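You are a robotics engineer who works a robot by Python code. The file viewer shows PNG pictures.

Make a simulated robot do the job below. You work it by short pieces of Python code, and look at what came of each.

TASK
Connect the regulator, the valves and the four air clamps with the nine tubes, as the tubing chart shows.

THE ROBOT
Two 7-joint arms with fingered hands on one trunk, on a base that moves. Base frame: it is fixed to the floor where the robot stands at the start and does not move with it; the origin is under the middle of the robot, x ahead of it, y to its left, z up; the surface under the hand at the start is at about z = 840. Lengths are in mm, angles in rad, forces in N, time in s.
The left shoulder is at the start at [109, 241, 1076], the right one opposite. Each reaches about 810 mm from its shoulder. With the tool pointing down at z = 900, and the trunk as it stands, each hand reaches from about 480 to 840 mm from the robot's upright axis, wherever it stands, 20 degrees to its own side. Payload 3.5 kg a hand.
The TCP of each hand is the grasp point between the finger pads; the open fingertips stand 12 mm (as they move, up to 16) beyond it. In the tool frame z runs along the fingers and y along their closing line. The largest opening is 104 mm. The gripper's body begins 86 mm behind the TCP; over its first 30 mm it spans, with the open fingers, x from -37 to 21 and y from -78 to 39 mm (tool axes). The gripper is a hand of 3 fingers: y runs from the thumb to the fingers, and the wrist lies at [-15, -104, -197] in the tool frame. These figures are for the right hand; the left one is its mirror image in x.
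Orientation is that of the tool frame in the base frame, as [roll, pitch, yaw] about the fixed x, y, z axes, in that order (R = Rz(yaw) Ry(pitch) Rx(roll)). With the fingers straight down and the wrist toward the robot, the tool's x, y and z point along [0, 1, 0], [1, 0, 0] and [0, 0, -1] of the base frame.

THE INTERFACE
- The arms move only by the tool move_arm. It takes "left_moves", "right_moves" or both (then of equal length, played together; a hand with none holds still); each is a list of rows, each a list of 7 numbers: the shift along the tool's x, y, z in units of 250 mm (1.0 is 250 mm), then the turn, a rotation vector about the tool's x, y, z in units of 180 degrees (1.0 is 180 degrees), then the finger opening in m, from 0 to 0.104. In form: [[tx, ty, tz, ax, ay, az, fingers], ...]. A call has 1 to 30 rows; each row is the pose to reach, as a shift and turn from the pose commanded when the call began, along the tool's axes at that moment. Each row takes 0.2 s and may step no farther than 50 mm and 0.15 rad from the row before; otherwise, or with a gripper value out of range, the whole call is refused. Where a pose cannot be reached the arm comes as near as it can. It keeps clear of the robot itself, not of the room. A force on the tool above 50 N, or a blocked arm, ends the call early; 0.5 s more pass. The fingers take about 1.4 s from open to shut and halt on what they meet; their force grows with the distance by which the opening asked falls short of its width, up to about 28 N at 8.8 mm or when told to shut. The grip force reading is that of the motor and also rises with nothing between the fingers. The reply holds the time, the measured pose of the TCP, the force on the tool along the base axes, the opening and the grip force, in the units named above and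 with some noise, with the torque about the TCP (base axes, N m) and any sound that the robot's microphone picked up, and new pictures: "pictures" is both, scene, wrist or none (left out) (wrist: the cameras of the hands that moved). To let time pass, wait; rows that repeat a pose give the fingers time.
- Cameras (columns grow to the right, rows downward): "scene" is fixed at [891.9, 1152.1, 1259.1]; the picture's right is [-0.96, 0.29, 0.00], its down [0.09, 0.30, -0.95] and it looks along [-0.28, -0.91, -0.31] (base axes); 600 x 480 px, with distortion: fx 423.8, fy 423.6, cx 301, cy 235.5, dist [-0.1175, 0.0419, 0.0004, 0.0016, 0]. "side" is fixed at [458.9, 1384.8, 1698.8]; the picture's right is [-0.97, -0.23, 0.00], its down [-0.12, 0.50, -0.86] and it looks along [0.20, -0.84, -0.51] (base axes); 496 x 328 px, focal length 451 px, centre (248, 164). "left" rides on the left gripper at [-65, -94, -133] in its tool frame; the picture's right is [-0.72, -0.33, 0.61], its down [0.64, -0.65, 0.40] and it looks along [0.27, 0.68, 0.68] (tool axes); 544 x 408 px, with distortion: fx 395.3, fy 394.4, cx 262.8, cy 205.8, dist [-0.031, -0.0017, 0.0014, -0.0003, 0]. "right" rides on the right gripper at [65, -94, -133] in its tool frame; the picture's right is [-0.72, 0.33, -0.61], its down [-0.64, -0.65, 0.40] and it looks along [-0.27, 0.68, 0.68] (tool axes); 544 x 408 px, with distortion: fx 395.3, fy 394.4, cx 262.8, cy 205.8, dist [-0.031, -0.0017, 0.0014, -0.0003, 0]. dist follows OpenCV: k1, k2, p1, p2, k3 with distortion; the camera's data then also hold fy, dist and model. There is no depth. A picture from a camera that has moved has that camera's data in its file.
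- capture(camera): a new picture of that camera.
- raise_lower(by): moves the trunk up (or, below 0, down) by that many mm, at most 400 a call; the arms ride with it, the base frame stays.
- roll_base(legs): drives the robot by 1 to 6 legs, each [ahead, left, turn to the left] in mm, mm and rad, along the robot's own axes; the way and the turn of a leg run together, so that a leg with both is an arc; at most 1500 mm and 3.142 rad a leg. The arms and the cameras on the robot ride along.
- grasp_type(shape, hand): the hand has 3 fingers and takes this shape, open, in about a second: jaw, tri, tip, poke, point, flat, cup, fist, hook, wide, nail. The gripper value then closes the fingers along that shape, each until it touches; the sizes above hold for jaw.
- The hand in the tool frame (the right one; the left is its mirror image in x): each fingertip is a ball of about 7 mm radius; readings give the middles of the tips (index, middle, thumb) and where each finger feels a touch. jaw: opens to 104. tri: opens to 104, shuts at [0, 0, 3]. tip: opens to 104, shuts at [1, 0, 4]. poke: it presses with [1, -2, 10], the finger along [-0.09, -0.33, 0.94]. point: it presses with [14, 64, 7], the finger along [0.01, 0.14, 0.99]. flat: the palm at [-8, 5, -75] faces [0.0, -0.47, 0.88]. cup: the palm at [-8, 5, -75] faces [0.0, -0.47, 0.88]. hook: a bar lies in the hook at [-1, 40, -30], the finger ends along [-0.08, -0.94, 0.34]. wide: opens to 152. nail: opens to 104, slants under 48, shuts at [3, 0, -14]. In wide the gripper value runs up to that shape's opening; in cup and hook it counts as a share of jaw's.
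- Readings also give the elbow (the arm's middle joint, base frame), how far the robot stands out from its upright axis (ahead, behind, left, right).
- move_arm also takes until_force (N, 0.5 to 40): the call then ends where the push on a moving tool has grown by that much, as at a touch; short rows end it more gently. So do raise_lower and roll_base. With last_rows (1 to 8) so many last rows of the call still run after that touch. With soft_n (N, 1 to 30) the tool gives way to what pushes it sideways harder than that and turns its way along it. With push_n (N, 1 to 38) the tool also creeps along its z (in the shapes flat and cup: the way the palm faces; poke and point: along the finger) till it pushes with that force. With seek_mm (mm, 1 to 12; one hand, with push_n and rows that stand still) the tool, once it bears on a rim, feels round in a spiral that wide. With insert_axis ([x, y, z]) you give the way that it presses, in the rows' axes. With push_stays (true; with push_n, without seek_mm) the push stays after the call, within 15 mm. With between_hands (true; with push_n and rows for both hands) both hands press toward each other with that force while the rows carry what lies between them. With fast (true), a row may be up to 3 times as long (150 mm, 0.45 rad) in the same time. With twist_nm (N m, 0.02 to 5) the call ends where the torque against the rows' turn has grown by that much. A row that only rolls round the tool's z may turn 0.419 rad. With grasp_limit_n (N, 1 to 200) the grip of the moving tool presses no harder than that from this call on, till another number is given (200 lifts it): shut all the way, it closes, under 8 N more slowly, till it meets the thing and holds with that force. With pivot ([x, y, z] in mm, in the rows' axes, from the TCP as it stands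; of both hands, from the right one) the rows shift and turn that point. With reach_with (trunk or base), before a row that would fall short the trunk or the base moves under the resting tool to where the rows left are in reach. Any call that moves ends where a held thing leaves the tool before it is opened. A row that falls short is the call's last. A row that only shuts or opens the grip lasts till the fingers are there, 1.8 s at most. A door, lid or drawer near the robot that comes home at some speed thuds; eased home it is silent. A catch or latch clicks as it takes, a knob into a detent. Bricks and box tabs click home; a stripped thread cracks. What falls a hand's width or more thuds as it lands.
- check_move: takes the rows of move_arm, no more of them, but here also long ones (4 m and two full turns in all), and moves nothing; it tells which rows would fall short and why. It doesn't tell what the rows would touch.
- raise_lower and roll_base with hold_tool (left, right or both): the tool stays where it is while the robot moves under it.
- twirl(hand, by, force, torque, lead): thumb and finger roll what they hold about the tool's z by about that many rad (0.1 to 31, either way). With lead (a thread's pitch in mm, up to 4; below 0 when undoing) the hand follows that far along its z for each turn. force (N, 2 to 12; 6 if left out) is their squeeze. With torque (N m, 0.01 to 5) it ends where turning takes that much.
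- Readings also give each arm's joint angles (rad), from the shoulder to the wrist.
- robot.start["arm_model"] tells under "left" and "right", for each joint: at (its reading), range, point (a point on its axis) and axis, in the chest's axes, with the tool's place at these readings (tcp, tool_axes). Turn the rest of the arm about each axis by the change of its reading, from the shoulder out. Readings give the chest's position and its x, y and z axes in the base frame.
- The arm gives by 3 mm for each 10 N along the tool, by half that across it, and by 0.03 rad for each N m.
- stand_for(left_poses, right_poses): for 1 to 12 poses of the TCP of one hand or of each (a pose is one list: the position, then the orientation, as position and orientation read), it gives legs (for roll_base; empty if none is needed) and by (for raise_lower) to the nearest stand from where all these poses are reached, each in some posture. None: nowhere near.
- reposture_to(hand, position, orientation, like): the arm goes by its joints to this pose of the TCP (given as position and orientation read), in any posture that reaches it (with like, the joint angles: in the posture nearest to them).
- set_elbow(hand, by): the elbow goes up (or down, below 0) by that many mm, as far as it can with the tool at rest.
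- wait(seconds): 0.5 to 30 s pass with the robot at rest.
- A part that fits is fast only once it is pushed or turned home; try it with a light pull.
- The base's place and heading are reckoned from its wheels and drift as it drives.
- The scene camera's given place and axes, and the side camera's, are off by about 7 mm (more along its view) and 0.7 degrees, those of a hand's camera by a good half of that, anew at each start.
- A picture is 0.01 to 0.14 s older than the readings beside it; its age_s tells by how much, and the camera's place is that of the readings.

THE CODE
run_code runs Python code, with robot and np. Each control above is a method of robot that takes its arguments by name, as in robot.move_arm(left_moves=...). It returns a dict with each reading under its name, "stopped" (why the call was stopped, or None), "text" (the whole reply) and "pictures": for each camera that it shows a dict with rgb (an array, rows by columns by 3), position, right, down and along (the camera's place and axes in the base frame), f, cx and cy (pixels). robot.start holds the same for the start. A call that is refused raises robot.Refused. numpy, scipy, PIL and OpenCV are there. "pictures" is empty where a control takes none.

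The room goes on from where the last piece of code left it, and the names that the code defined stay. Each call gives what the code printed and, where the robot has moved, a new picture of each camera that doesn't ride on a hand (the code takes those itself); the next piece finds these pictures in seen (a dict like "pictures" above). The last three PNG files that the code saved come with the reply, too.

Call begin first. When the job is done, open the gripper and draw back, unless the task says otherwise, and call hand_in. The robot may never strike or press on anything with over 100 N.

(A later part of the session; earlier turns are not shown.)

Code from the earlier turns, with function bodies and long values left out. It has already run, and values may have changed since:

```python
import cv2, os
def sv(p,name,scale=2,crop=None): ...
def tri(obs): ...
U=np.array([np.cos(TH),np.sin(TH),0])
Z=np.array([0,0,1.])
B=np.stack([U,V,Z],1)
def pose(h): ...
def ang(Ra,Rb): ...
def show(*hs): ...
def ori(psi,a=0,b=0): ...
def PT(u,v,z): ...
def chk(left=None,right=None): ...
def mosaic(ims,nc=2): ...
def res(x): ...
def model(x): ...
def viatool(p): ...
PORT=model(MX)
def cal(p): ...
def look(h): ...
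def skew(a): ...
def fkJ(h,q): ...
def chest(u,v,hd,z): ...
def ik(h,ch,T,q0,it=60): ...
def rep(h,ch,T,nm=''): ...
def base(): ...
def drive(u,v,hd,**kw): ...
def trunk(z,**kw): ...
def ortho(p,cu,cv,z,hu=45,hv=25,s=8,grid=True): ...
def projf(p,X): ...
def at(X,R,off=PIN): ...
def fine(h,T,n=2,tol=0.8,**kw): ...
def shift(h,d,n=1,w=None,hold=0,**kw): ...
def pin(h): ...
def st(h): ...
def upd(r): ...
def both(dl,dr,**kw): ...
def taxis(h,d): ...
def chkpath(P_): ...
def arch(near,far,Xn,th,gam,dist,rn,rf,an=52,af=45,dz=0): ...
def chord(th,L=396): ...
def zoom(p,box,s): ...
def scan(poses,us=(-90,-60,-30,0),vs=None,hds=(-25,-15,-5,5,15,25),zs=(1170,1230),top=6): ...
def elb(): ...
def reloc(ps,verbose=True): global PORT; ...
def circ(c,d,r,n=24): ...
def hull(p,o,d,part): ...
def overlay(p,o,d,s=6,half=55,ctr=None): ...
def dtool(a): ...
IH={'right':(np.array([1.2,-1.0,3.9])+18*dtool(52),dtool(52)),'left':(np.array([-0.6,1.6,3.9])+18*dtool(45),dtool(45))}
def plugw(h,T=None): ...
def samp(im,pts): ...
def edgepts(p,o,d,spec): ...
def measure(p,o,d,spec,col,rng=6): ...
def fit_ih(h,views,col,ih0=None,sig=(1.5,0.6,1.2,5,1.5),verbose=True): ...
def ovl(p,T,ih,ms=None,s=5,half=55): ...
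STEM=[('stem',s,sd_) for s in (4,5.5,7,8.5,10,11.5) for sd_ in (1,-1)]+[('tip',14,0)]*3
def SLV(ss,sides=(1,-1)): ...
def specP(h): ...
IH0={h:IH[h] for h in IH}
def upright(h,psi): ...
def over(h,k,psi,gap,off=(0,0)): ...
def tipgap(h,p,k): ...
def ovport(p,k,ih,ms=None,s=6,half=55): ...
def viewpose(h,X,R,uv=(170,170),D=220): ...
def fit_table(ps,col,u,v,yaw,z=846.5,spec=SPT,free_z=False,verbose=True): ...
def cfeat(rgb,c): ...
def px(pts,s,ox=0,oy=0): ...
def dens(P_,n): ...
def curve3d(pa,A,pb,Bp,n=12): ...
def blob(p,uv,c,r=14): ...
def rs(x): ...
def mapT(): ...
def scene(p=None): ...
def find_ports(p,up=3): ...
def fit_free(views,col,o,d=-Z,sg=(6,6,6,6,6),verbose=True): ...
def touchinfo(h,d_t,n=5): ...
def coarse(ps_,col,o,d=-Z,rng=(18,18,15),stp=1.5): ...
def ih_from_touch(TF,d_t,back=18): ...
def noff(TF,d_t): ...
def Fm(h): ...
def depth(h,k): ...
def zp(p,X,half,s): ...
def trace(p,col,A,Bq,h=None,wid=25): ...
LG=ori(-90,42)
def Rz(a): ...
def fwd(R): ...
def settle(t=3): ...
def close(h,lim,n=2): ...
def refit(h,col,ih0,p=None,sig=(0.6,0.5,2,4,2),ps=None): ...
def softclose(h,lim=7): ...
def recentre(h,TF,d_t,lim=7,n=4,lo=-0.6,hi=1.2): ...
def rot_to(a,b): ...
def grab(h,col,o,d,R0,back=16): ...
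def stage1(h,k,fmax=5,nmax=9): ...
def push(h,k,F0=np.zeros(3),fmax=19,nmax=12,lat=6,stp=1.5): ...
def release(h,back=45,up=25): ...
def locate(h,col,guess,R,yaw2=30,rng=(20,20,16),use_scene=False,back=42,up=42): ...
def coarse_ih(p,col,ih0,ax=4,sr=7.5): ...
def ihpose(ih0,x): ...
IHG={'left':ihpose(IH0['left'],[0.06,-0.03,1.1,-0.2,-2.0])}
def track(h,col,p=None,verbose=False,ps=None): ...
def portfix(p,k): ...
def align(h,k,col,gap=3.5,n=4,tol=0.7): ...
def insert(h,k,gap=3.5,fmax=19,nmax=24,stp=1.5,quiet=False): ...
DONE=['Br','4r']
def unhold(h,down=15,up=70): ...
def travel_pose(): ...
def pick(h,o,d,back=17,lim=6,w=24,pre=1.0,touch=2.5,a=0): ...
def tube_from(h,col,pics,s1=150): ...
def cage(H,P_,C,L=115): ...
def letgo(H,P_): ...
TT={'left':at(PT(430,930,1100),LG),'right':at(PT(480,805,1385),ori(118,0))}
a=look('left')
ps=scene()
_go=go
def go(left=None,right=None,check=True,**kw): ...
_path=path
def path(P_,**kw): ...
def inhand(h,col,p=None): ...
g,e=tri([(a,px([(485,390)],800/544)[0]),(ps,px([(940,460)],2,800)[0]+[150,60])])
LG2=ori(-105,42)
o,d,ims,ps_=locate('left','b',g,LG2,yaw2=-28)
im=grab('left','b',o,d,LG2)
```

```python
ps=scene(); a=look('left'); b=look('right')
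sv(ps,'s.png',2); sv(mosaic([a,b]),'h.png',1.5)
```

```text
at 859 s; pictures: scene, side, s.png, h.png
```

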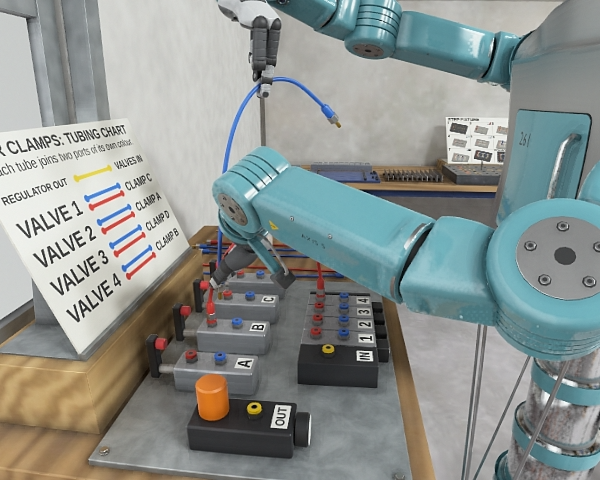

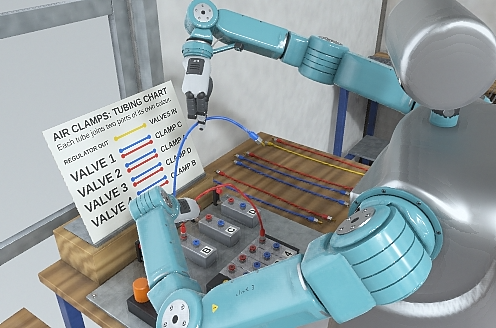

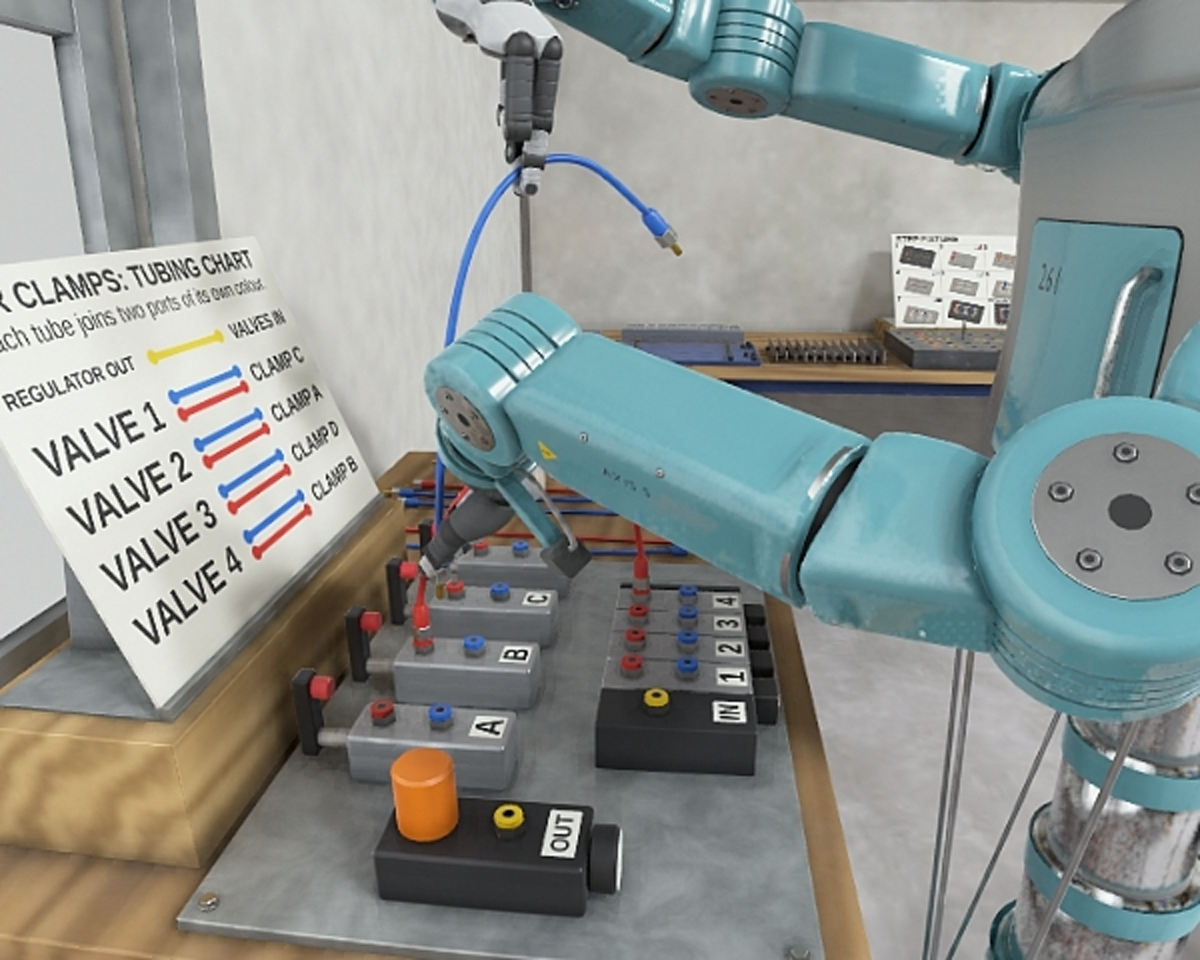

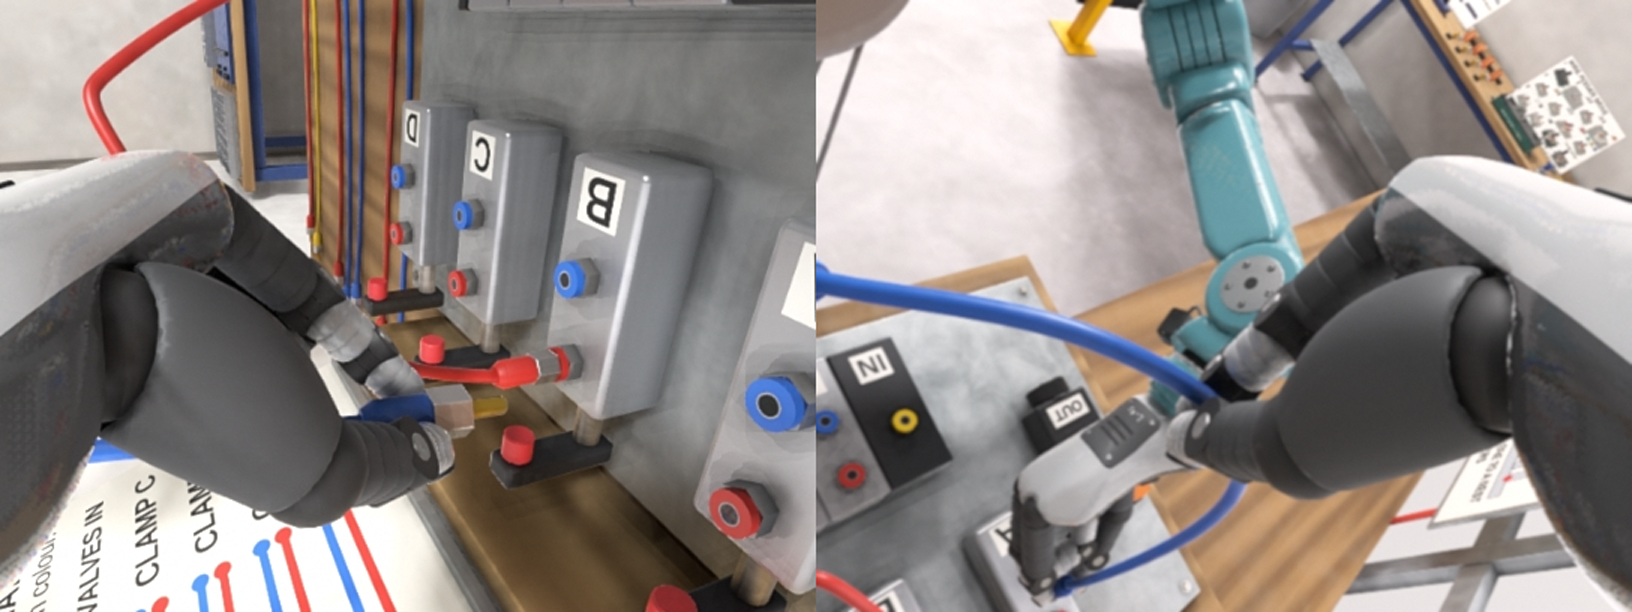

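```python
RH=pose('right')[1]
T1=over('left','Bb',-105,22,off=(-6,70))
go(left=T1,right=at(PT(484,805,1205),RH),step=10,until_force=3)
st('left');st('right');elb()
T2=over('left','Bb',-105,12)
go(left=T2,right=at(PT(488,790,1185),RH),step=8,until_force=3)
st('left');st('right')
settle(1)
p,m=track('left','b'); print(p['piv'],p['npts'])
ps=scene()
sv(mosaic([p,look('right')]),'h.png',1.5)
sv(ovport(p,'Bb',IH['left'],m[0],6,70),'o.png',1)
```

```text
left pin [539.28 855.34 954.85] F [-0.81  0.64 -0.4 ] w 8.8 g 10.1 tips [[-0.8, 9.7, 3.9], [-1.0, -13.2, 2.4]] touch [[-0.9, 6.3, 4.3], None, [-0.1, -8.1, 3.2]]
right pin [ 484.28  805.12 1203.6 ] F [ 0.17 -0.15 -0.9 ] w 0.2 g 7.0 tips [[2.0, 2.8, 4.0], [0.3, -6.1, 3.4]] touch None
elbows [ 197.11 1115.01 1115.7 ] [ 330.16  552.61 1344.9 ]
left pin [545.26 782.93 942.65] F [0.18 0.08 0.1 ] w 8.8 g 9.5 tips [[-0.8, 9.7, 3.9], [-2.1, -13.5, 2.5]] touch [[-1.9, 5.5, 4.2], None, [-0.8, -7.8, 3.1]]
right pin [ 488.31  789.14 1186.3 ] F [ 0.17 -0.15 -0.2 ] w 0.2 g 7.2 tips [[2.0, 2.8, 4.0], [0.3, -6.1, 3.4]] touch None
-6.0 [18]
at 868 s; pictures: scene, side, h.png, o.png
```

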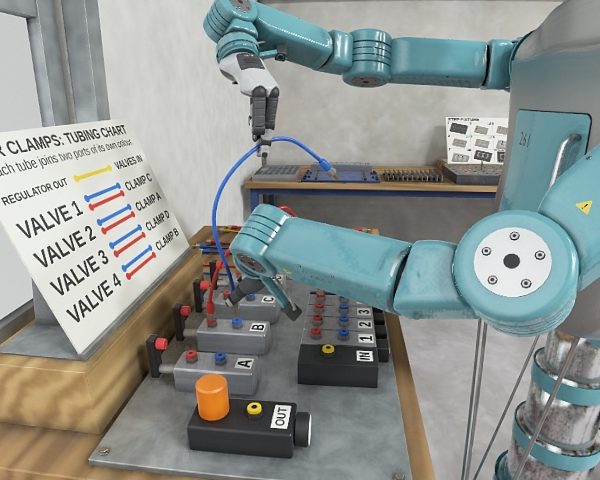

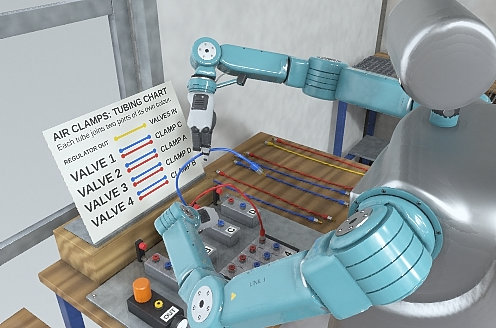

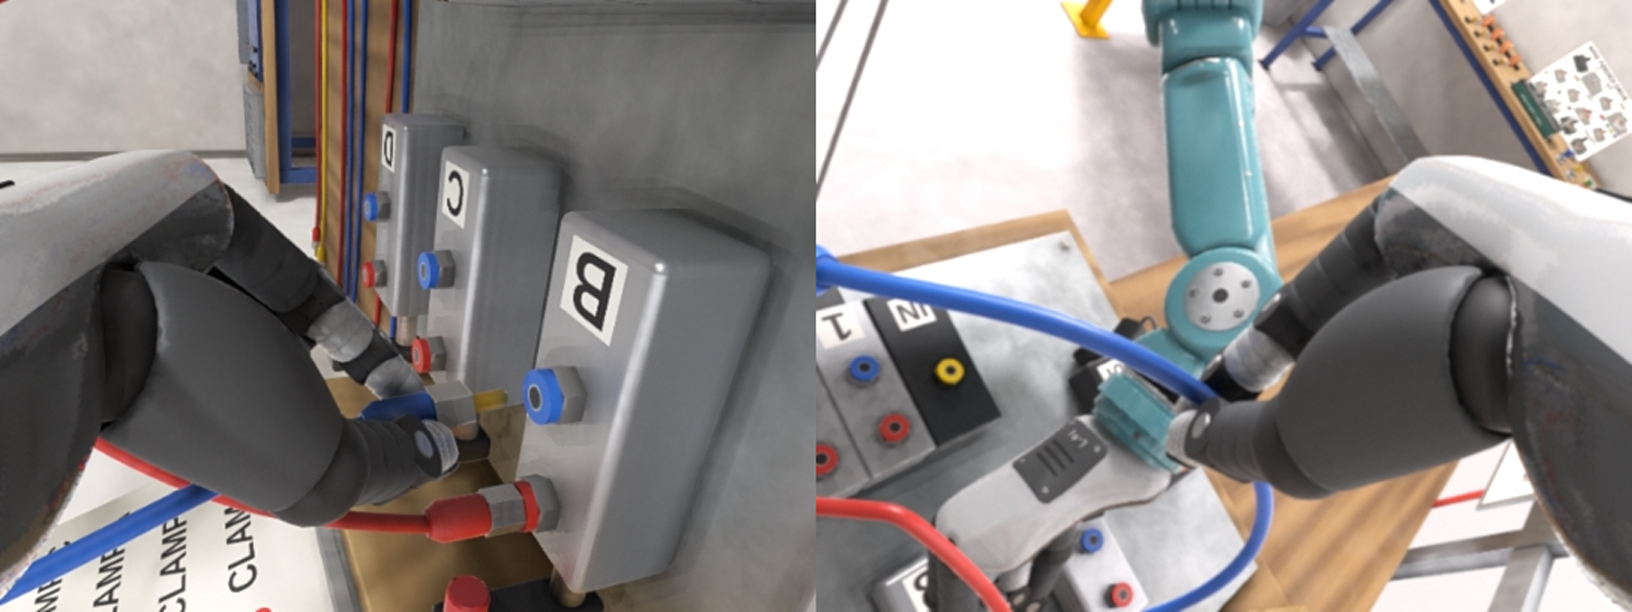

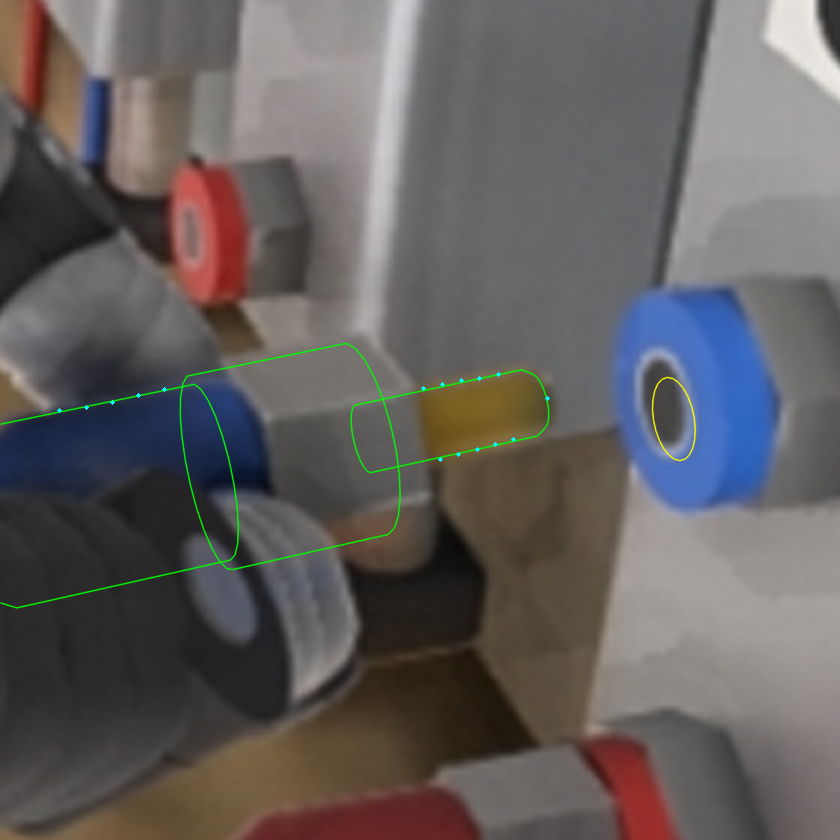

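```python
go(left=over('left','Bb',-105,8),right=at(PT(488,790,1190),RH),step=4,until_force=3)
p,e=align('left','Bb','b')
sv(ovport(p,'Bb',IH['left'],p['ms'],6,70),'o.png',1)
```

```text
align err [ 0.65 -2.68 -1.99] dl [-0.05 -0.24  0.76] ['Cb', 'Bb'] axis [0.01 0.02] piv -5.4 [17]
 align err [-1.12  0.77 -0.21] dl [-0.41 -0.52  0.55] ['Cb', 'Bb'] axis [0.02 0.01] piv -5.0 [18]
 align err [-0.15  0.01 -0.77] dl [-0.32 -0.38  0.51] ['Cb', 'Bb'] axis [0.01 0.01] piv -5.0 [18]
at 872 s; pictures: scene, side, o.png
```

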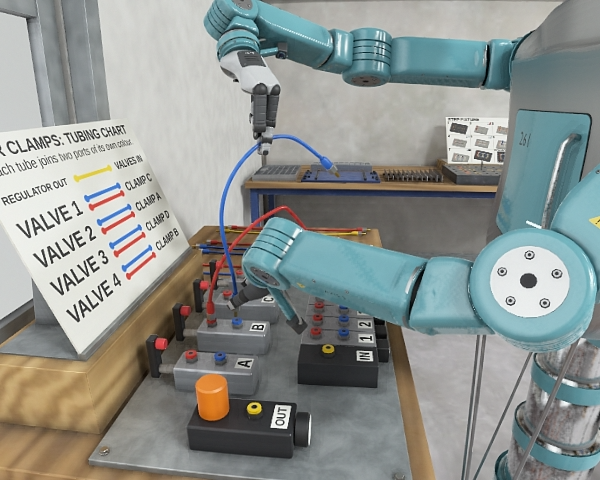

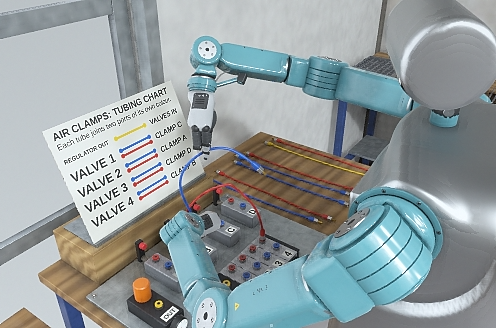

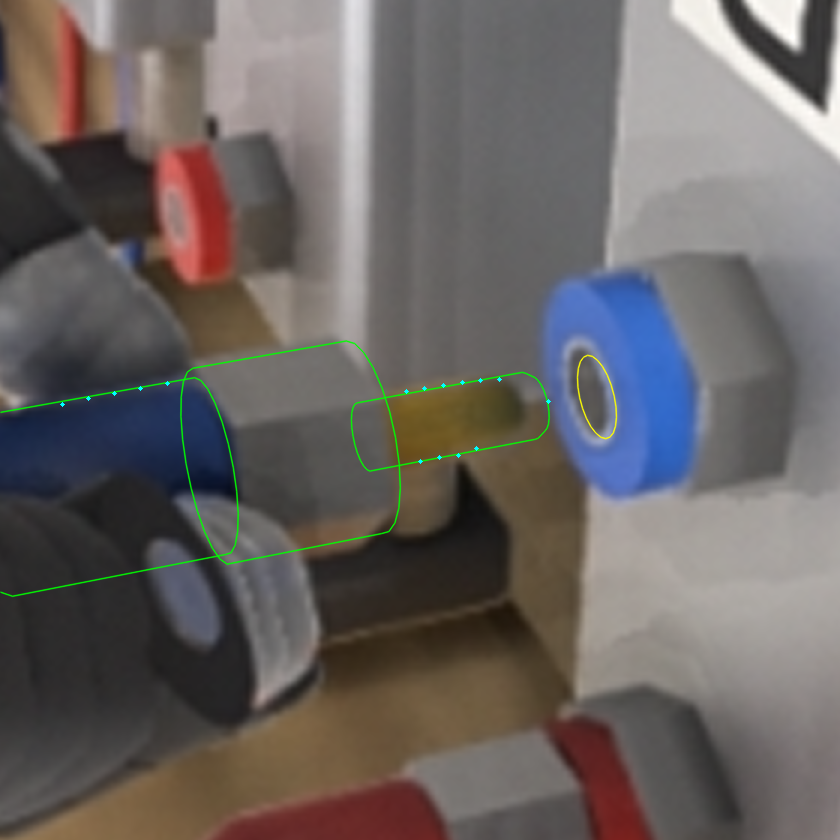

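```python
ok=insert('left','Bb')
p=look('left'); sv(ovport(p,'Bb',IH['left'],None,6,70),'o.png',1)
st('left'); st('right')
```

```text
c-1.0 d-1.5 F(-0.2,0.0,-0.2) g24 | c0.5 d-0.1 F(-0.0,0.3,-0.1) g24 | c2.0 d0.9 F(-0.4,0.3,1.4) g24 | c3.5 d1.3 F(-0.5,0.5,3.4) g23 | c5.0 d1.4 F(-1.0,0.5,3.9) g23 | c6.5 d0.9 F(-1.1,0.4,5.9) g23 | c8.0 d1.2 F(-1.1,0.3,8.1) g23 | c9.5 d2.9 F(-1.7,0.1,10.5) g23 | c11.0 d3.4 F(-1.5,1.0,11.4) g24 | c12.5 d5.6 F(-2.0,1.1,12.2) g24 | c14.0 d5.3 F(-2.5,1.2,14.4) g24 | c14.3 d5.0 F(-3.4,2.0,14.6) g22 | c14.6 d8.3 F(-2.6,1.6,12.4) g22 | c14.9 d10.0 F(-1.1,0.1,9.1) g22 | c16.4 d10.5 F(-0.2,0.3,9.3) g23 | c17.9 d13.0 F(-1.1,0.3,9.9) g24 | c19.4 d13.2 F(1.2,0.4,9.9) g23 | c20.9 d14.7 F(0.3,0.4,9.9) g23 | c22.4 d16.8 F(0.5,-1.4,9.8) g22 | c23.9 d18.5 F(0.5,-0.4,9.8) g22 | c25.4 d23.3 F(-3.4,1.1,3.6) g12
-> slipped False
left pin [533.79 787.13 909.79] F [-2.74 -0.7   2.9 ] w 0.0 g 9.9 tips [[-2.1, 2.6, 3.8], [1.2, -8.5, 4.2]] touch None
right pin [ 487.05  791.65 1189.2 ] F [-0.48 -0.41  0.1 ] w 0.2 g 7.0 tips [[2.0, 2.8, 4.0], [0.3, -6.1, 3.4]] touch None
at 893 s; pictures: scene, side, o.png
```

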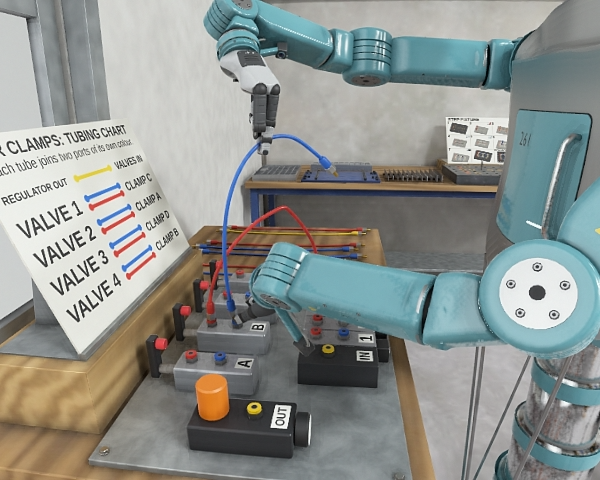

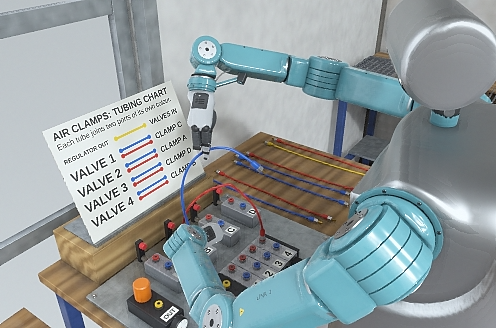

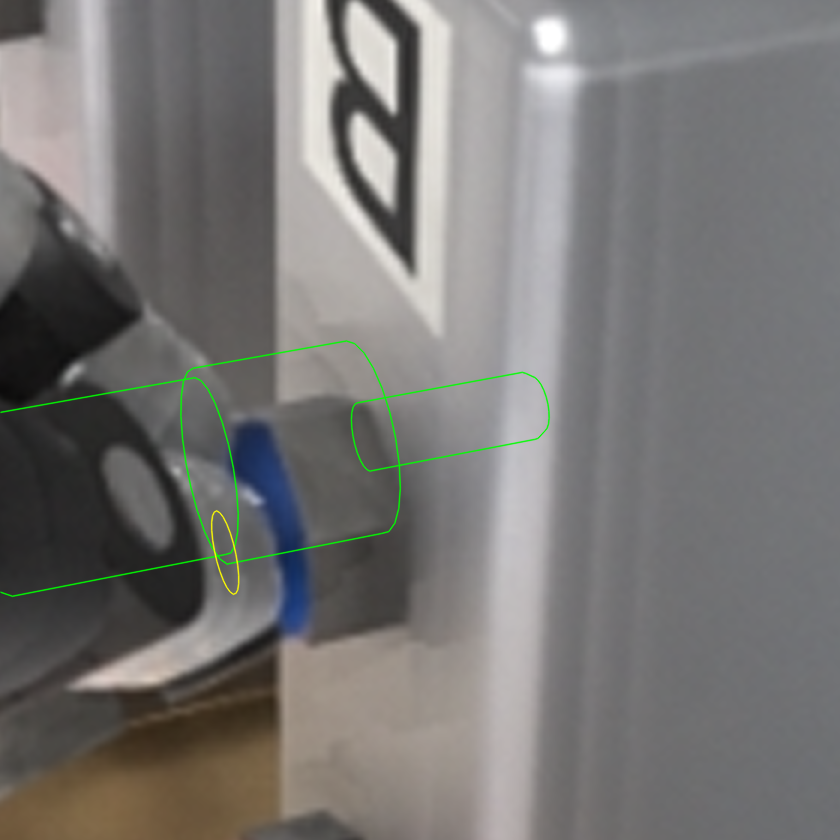

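```python
ps=scene(); sv(zoom(ps,(195,270,285,345),10),'s0.png',1)
f=fwd(pose('left')[1])
shift('left',-f*25+Z*12,n=5,until_force=5)
shift('left',[0,0,0],w=30,hold=2)
shift('left',-f*15+Z*25,n=4)
settle(1)
p=look('left'); ps=scene()
sv(p,'h.png',2); sv(zoom(ps,(195,270,285,345),10),'s.png',1)
```

```text
at 899 s; pictures: scene, side, s0.png, h.png, s.png
```

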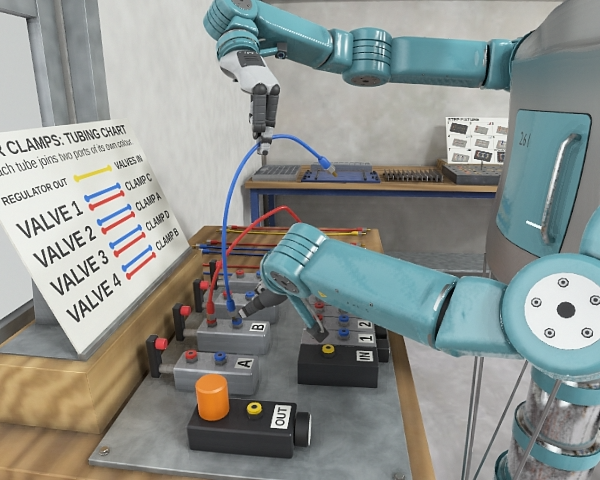

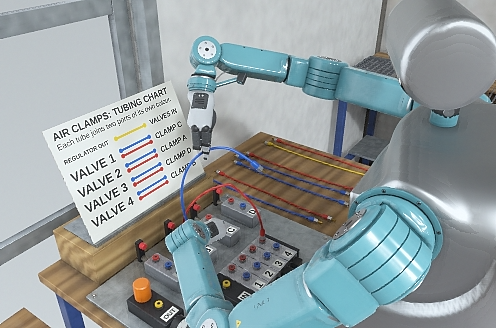

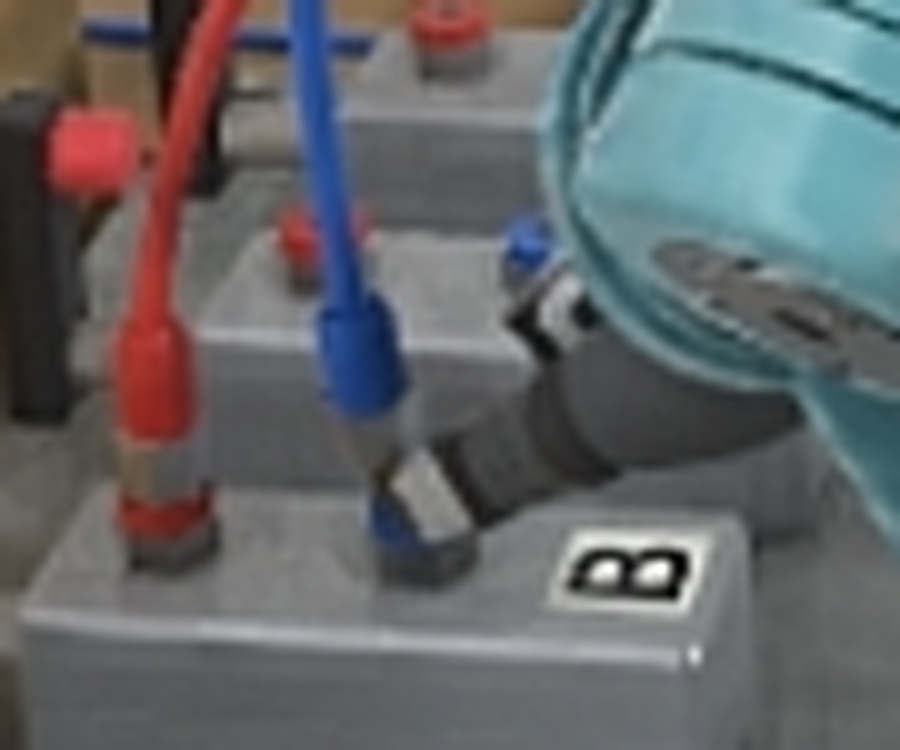

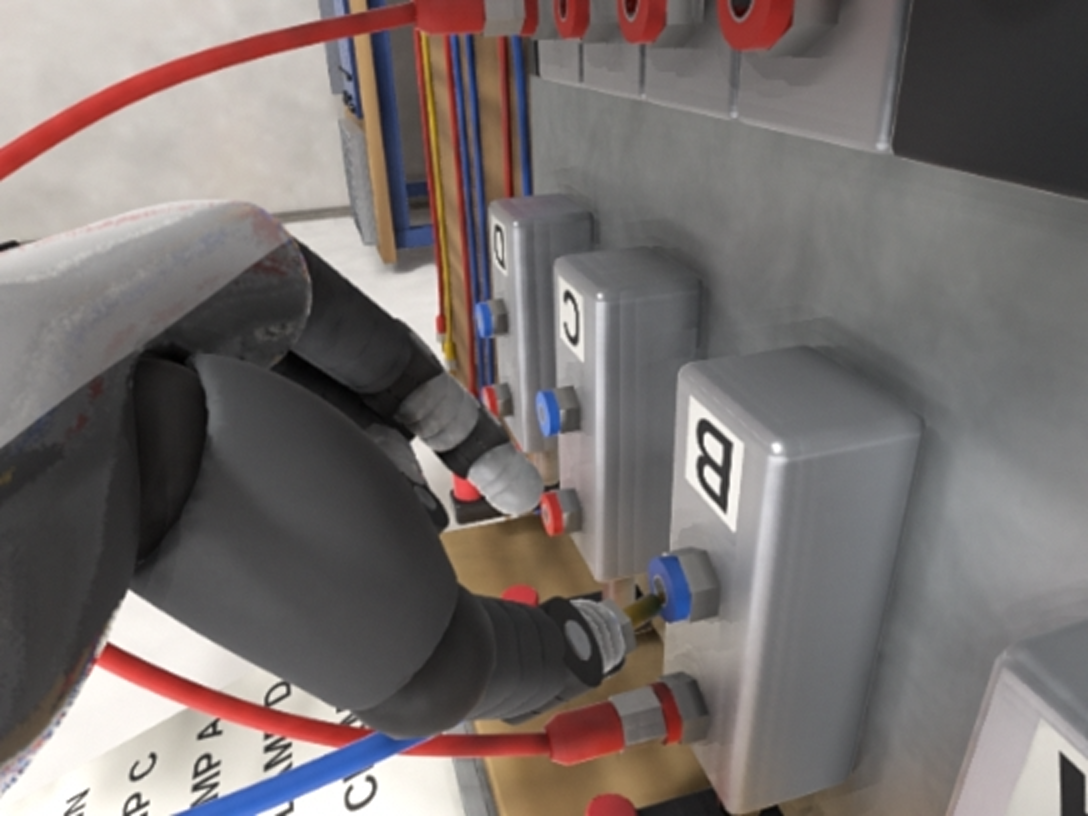

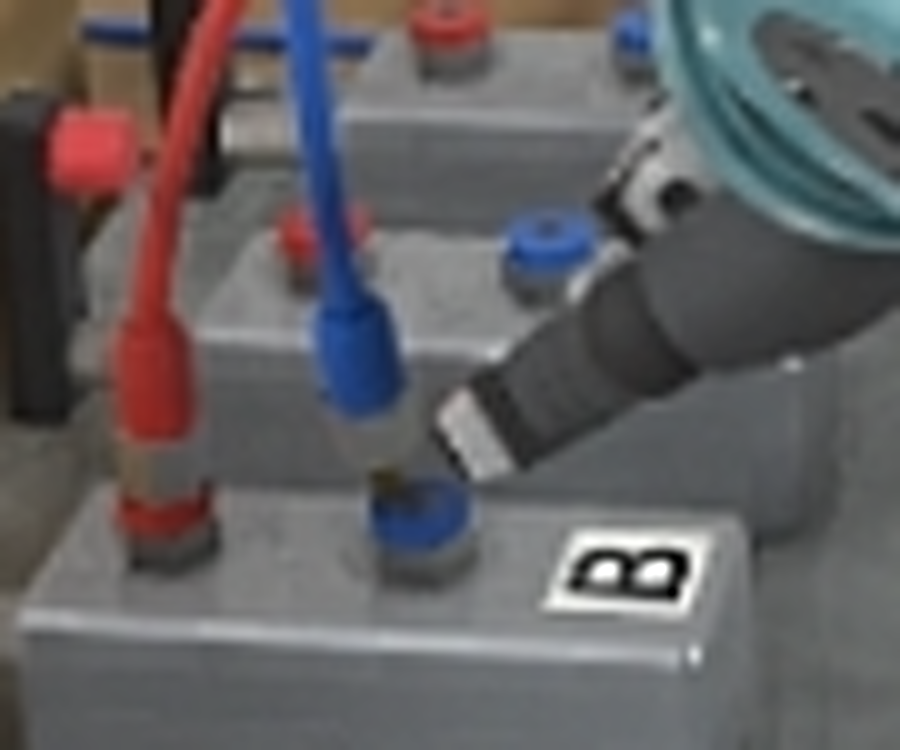

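```python
g,e=tri([(p,px([(628,620)],2)[0]),(ps,px([(383,462)],10)[0]+[195,270])]); print(B.T@g,e)
o,d,ims,ps_=locate('left','b',g,LG2,yaw2=-25,rng=(10,10,8),use_scene=True)
print(B.T@o,B.T@d,'tip-port',B.T@(o+14*d-PORT['Bb']))
sv(np.hstack([cv2.resize(i,(440,440)) for i in ims]),'o.png',1)
```

```text
[549.12 787.89 910.66] [1.0919117611513676, 1.0919117611516018]
left off by 3.1 0.008
coarse [549.12 795.89 912.66] score 10.9
plug [549.51 788.14 915.08] dir [-0.03 -0.32 -0.95] pts [22, 20, 10] rms 0.37 sd [0.08 0.24 0.39 0.47 0.71]
[549.51 788.14 915.08] [-0.03 -0.32 -0.95] tip-port [ 4.92 -2.18  0.08]
at 908 s; pictures: scene, side, o.png
```

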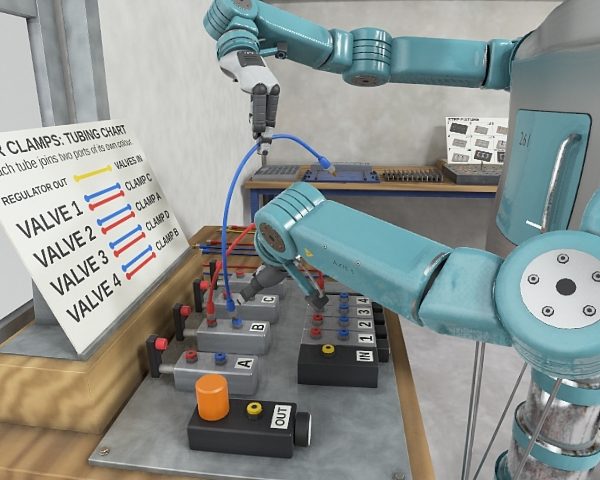

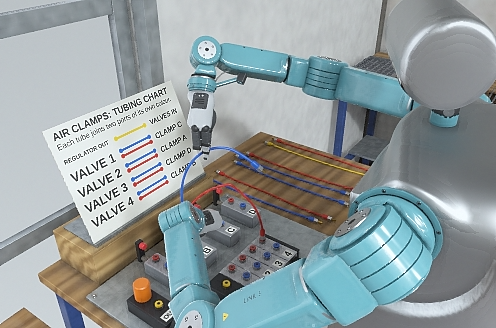

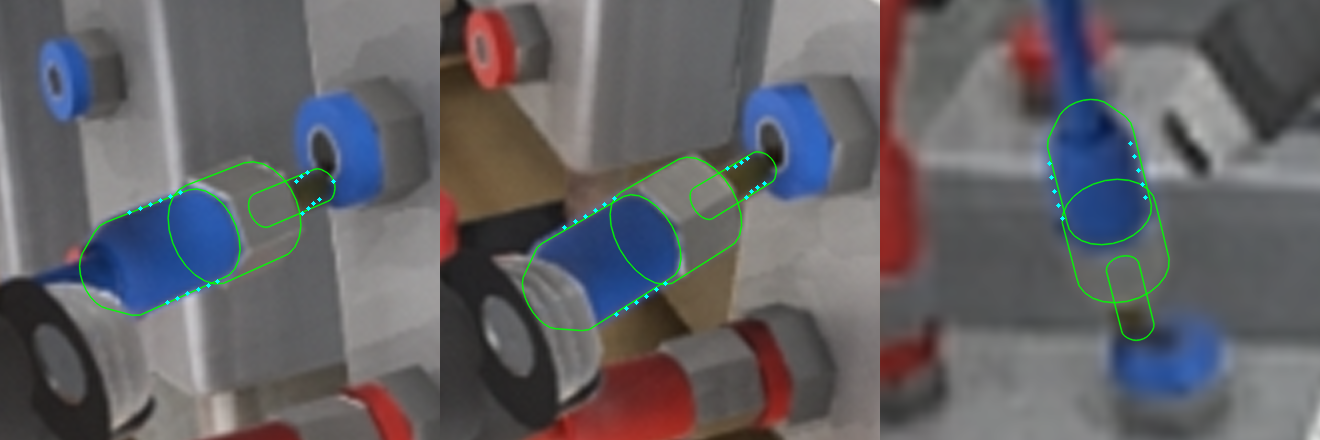

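```python
im=grab('left','b',o,d,LG2)
st('left')
sv(im,'o.png',2)
```

```text
touch [[-1.0, 6.9, 3.4], [-1.1, -7.0, 2.9]] tips [[-0.9, 11.2, 3.7], [-0.2, -11.7, 3.0]] | n of touch [0.8 1.2] n of tips [0.54 0.48] gap 22.9 g 7.1
 offset 0.95
left fit n,y,s,piv,yaw,bias [-0.06  0.09 -0.64  0.23 -0.3  -0.01  0.01] pts [16] rms px 0.16
 in hand [ 1.45 -0.74 -1.61] yaw -3.3
left pin [551.07 794.09 929.83] F [0.02 0.22 0.4 ] w 6.1 g 10.0 tips [[-0.9, 11.2, 3.7], [-0.2, -11.7, 3.0]] touch [[-0.5, 7.2, 3.2], None, [-0.2, -6.8, 3.5]]
at 923 s; pictures: scene, side, o.png
```

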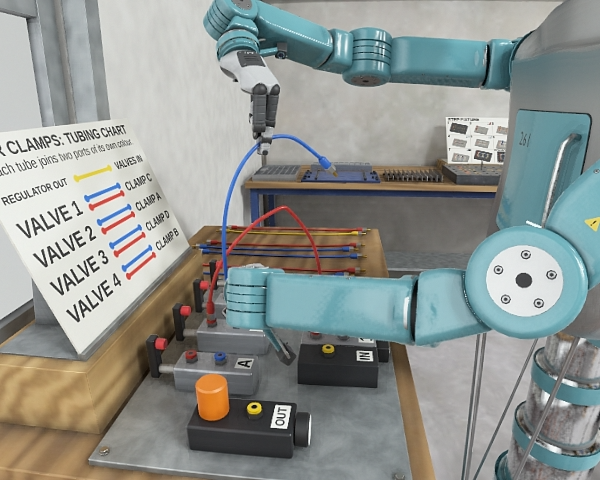

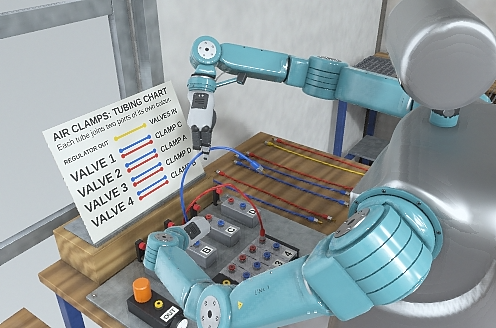

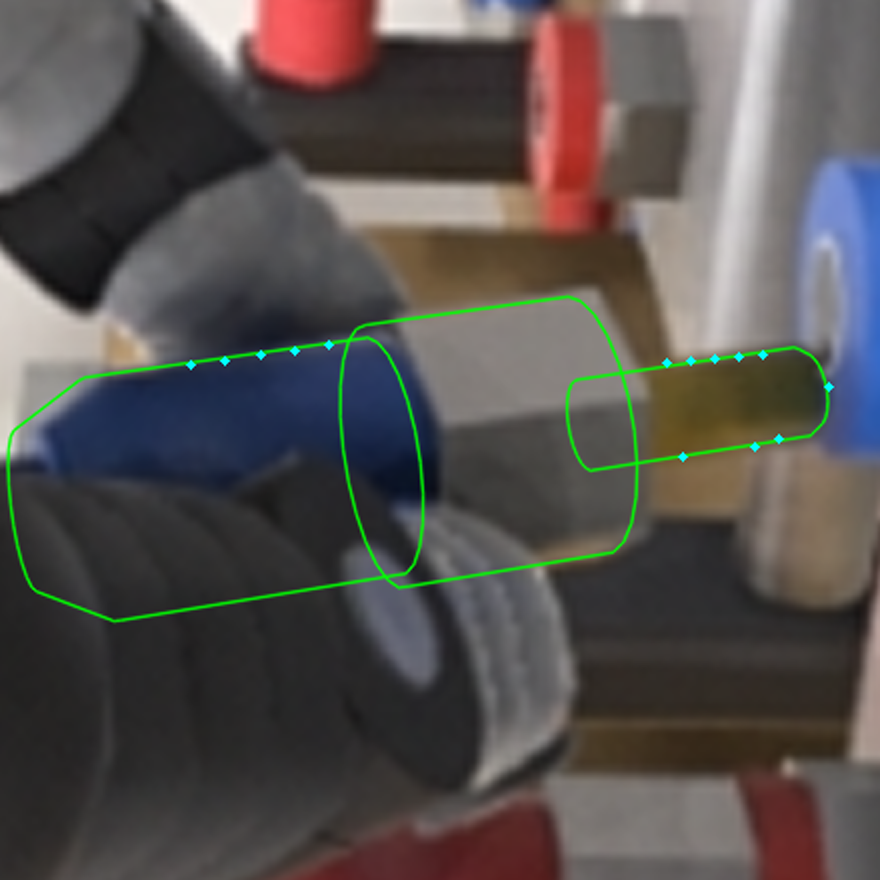

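```python
print(depth('left','Bb'), B.T@plugw('left')[1]); print(IH0['left'],IH['left'])
print(STEM)
```

```text
[4.86 0.69 0.85] [-0.01 -0.26 -0.96]
(array([-12.2 ,  -0.02,  14.69]), array([-0.67,  0.  ,  0.74])) (array([-10.76,  -0.76,  13.07]), array([-0.66, -0.06,  0.74]))
[('stem', 4, 1), ('stem', 4, -1), ('stem', 5.5, 1), ('stem', 5.5, -1), ('stem', 7, 1), ('stem', 7, -1), ('stem', 8.5, 1), ('stem', 8.5, -1), ('stem', 10, 1), ('stem', 10, -1), ('stem', 11.5, 1), ('stem', 11.5, -1), ('tip', 14, 0), ('tip', 14, 0), ('tip', 14, 0)]
at 923 s; pictures: none, as the robot has not moved
```

```python
def hview(h):
    p=look(h); o,d=plugw(h,p['tool']); v=o+14*d-p['position']; v[2]=0; return v/np.linalg.norm(v)
def touch(h,k,fz=3.5,dmax=5,stp=0.8):
    """lower until the push is fz or the tip is dmax deep; returns depth log"""
    shift(h,[0,0,0],hold=3); F0=Fm(h); log=[]; c=0
    for i in range(16):
        shift(h,-Z*stp,n=1,hold=3); c+=stp; f=Fm(h)-F0; d=-depth(h,k)[2]; log.append((d,f))
        if f[2]>fz or d>dmax: break
    print(' '.join(f'd{d:.1f}({f[0]:.1f},{f[1]:.1f},{f[2]:.1f})' for d,f in log))
    return log,c
shift('left',Z*8,n=3)
go(left=over('left','Bb',-105,8),step=3,astep=0.04,until_force=4)
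p,e=align('left','Bb','b',gap=3)
hv=hview('left'); print(B.T@hv)
shift('left',-hv*1.8,n=1,hold=2)
log,c=touch('left','Bb')
p=look('left'); sv(ovport(p,'Bb',IH['left'],None,8,50),'o.png',1); print(depth('left','Bb'))
```

```text
align err [ 0.84 -1.37 -3.18] dl [-0.26 -0.43  0.56] ['Cb', 'Bb'] axis [-0.02  0.  ] piv -1.0 [20]
 align err [-0.43 -0.23 -1.28] dl [-0.53 -0.23  0.11] ['Cb', 'Bb'] axis [-0.01 -0.01] piv -0.1 [19]
[ 0.62 -0.79  0.  ]
d-4.5(-0.4,0.3,0.2) d-3.6(-0.3,0.2,-0.2) d-2.6(-0.3,0.2,0.0) d-1.4(-0.0,-0.1,0.2) d-0.5(-0.4,0.0,0.0) d-0.5(-0.7,0.1,0.2) d0.2(-0.5,-0.1,0.4) d0.4(-0.5,-0.9,1.0) d1.8(-0.9,-0.8,2.4) d2.1(-0.5,-0.6,2.9) d1.7(-0.8,-0.4,3.1) d2.8(-0.3,0.1,4.6)
[-0.64 -2.07 -2.83]
at 941 s; pictures: scene, side, o.png
```

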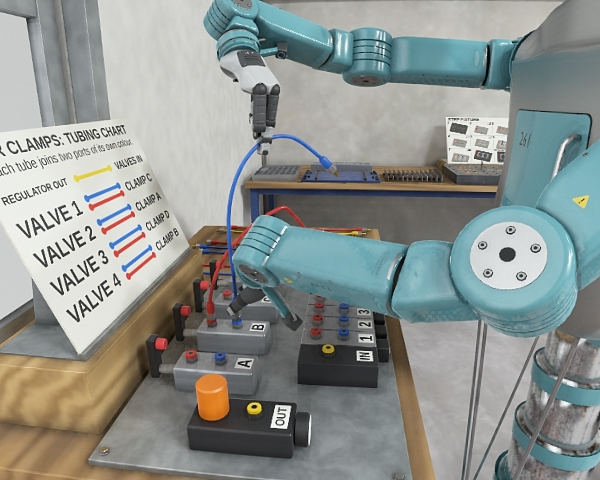

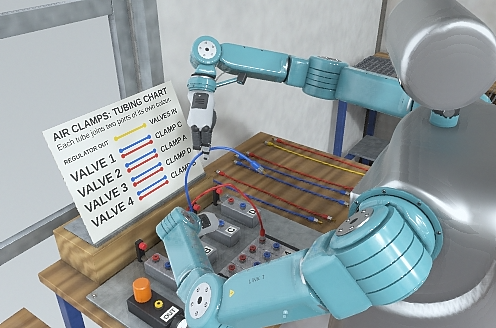

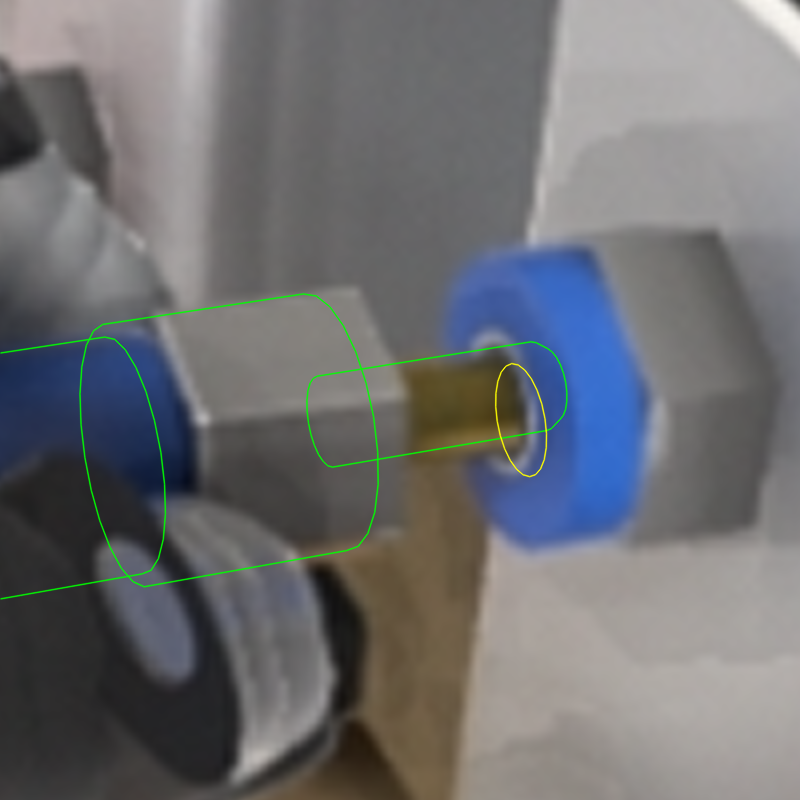

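```python
ok=insert('left','Bb',gap=-9,fmax=14,nmax=14)
print(depth('left','Bb'))
p=look('left'); sv(ovport(p,'Bb',IH['left'],None,8,50),'o.png',1)
st('left'); st('right')
```

```text
>> heard: snap
c11.5 d5.7 F(0.1,-0.6,-0.3) g21 | c13.0 d6.1 F(0.2,0.3,0.9) g22 | c14.5 d6.3 F(-0.6,0.6,3.0) g22 | c16.0 d8.8 F(-0.1,-0.1,3.2) g22 | c17.5 d8.7 F(0.2,0.1,5.5) g22 | c19.0 d9.2 F(-0.0,-0.5,6.3) g23 | c20.5 d9.4 F(0.3,0.2,8.2) g23 | c22.0 d14.0 F(-0.5,-0.2,5.8) g22 | c23.5 d14.4 F(-1.4,0.9,7.4) g21
-> snap True
[ -1.64  -0.8  -14.42]
left pin [544.32 785.58 915.48] F [-1.47  1.99 11.2 ] w 6.2 g 9.6 tips [[-0.5, 9.8, 4.0], [0.1, -11.5, 2.7]] touch [[-0.7, 7.3, 5.6], None, [-1.1, -7.1, 4.5]]
right pin [ 486.73  790.33 1189.5 ] F [ 0.28  0.11 -1.6 ] w 0.2 g 7.2 tips [[2.0, 2.8, 4.0], [0.3, -6.1, 3.4]] touch None
at 951 s; pictures: scene, side, o.png
```

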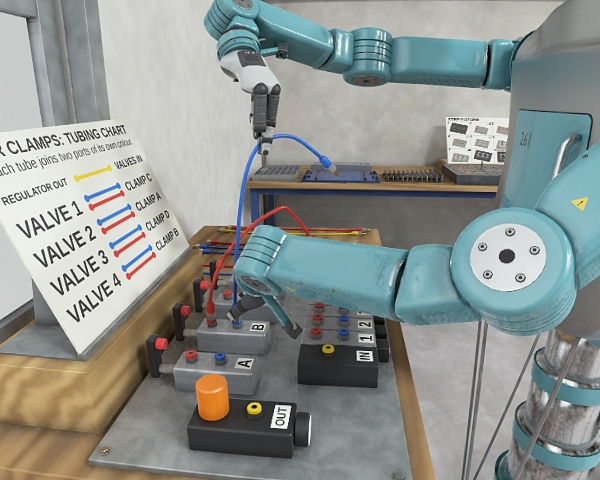

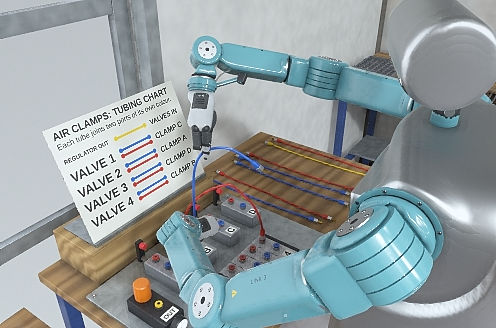

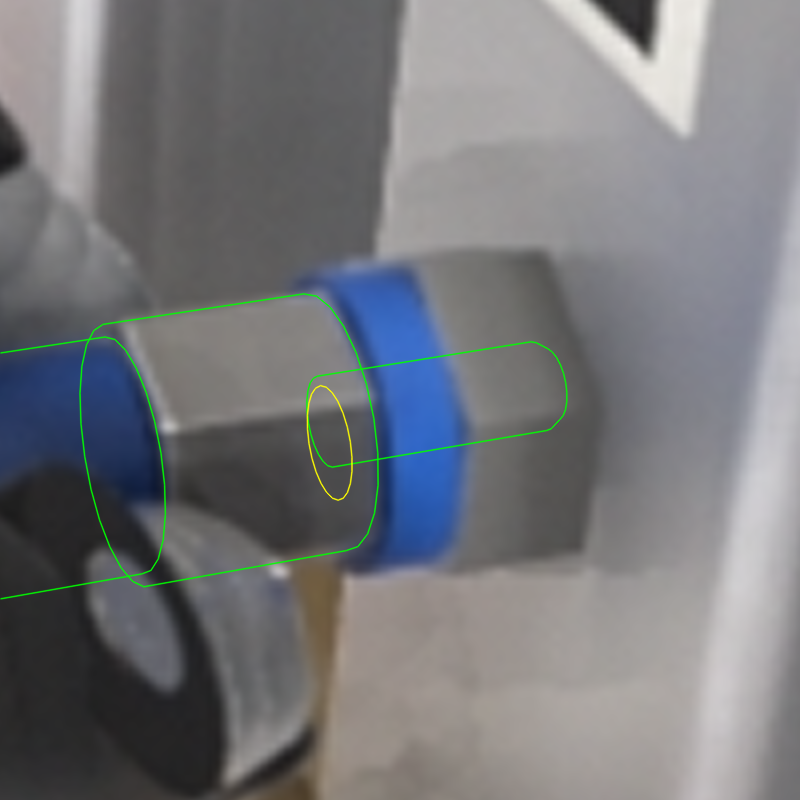

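```python
shift('right',-Z*22+U*8,n=3)
release('left',60,30); DONE.append('Bb')
settle(2)
ps=scene(); b=look('right'); a=look('left')
sv(ps,'s.png',2); sv(mosaic([a,b]),'h.png',1.5); st('right'); st('left')
```

```text
right pin [ 494.35  793.38 1168.  ] F [ 0.34 -0.83 -0.3 ] w 0.2 g 6.4 tips [[2.0, 2.8, 4.0], [1.3, -6.2, 3.7]] touch None
left pin [488.51 803.72 947.56] F [ 0.08 -0.18 -0.3 ] w 24.3 g 0.1 tips [[0.1, 21.1, 4.9], [-0.1, -20.3, 3.2]] touch None
at 961 s; pictures: scene, side, s.png, h.png
```

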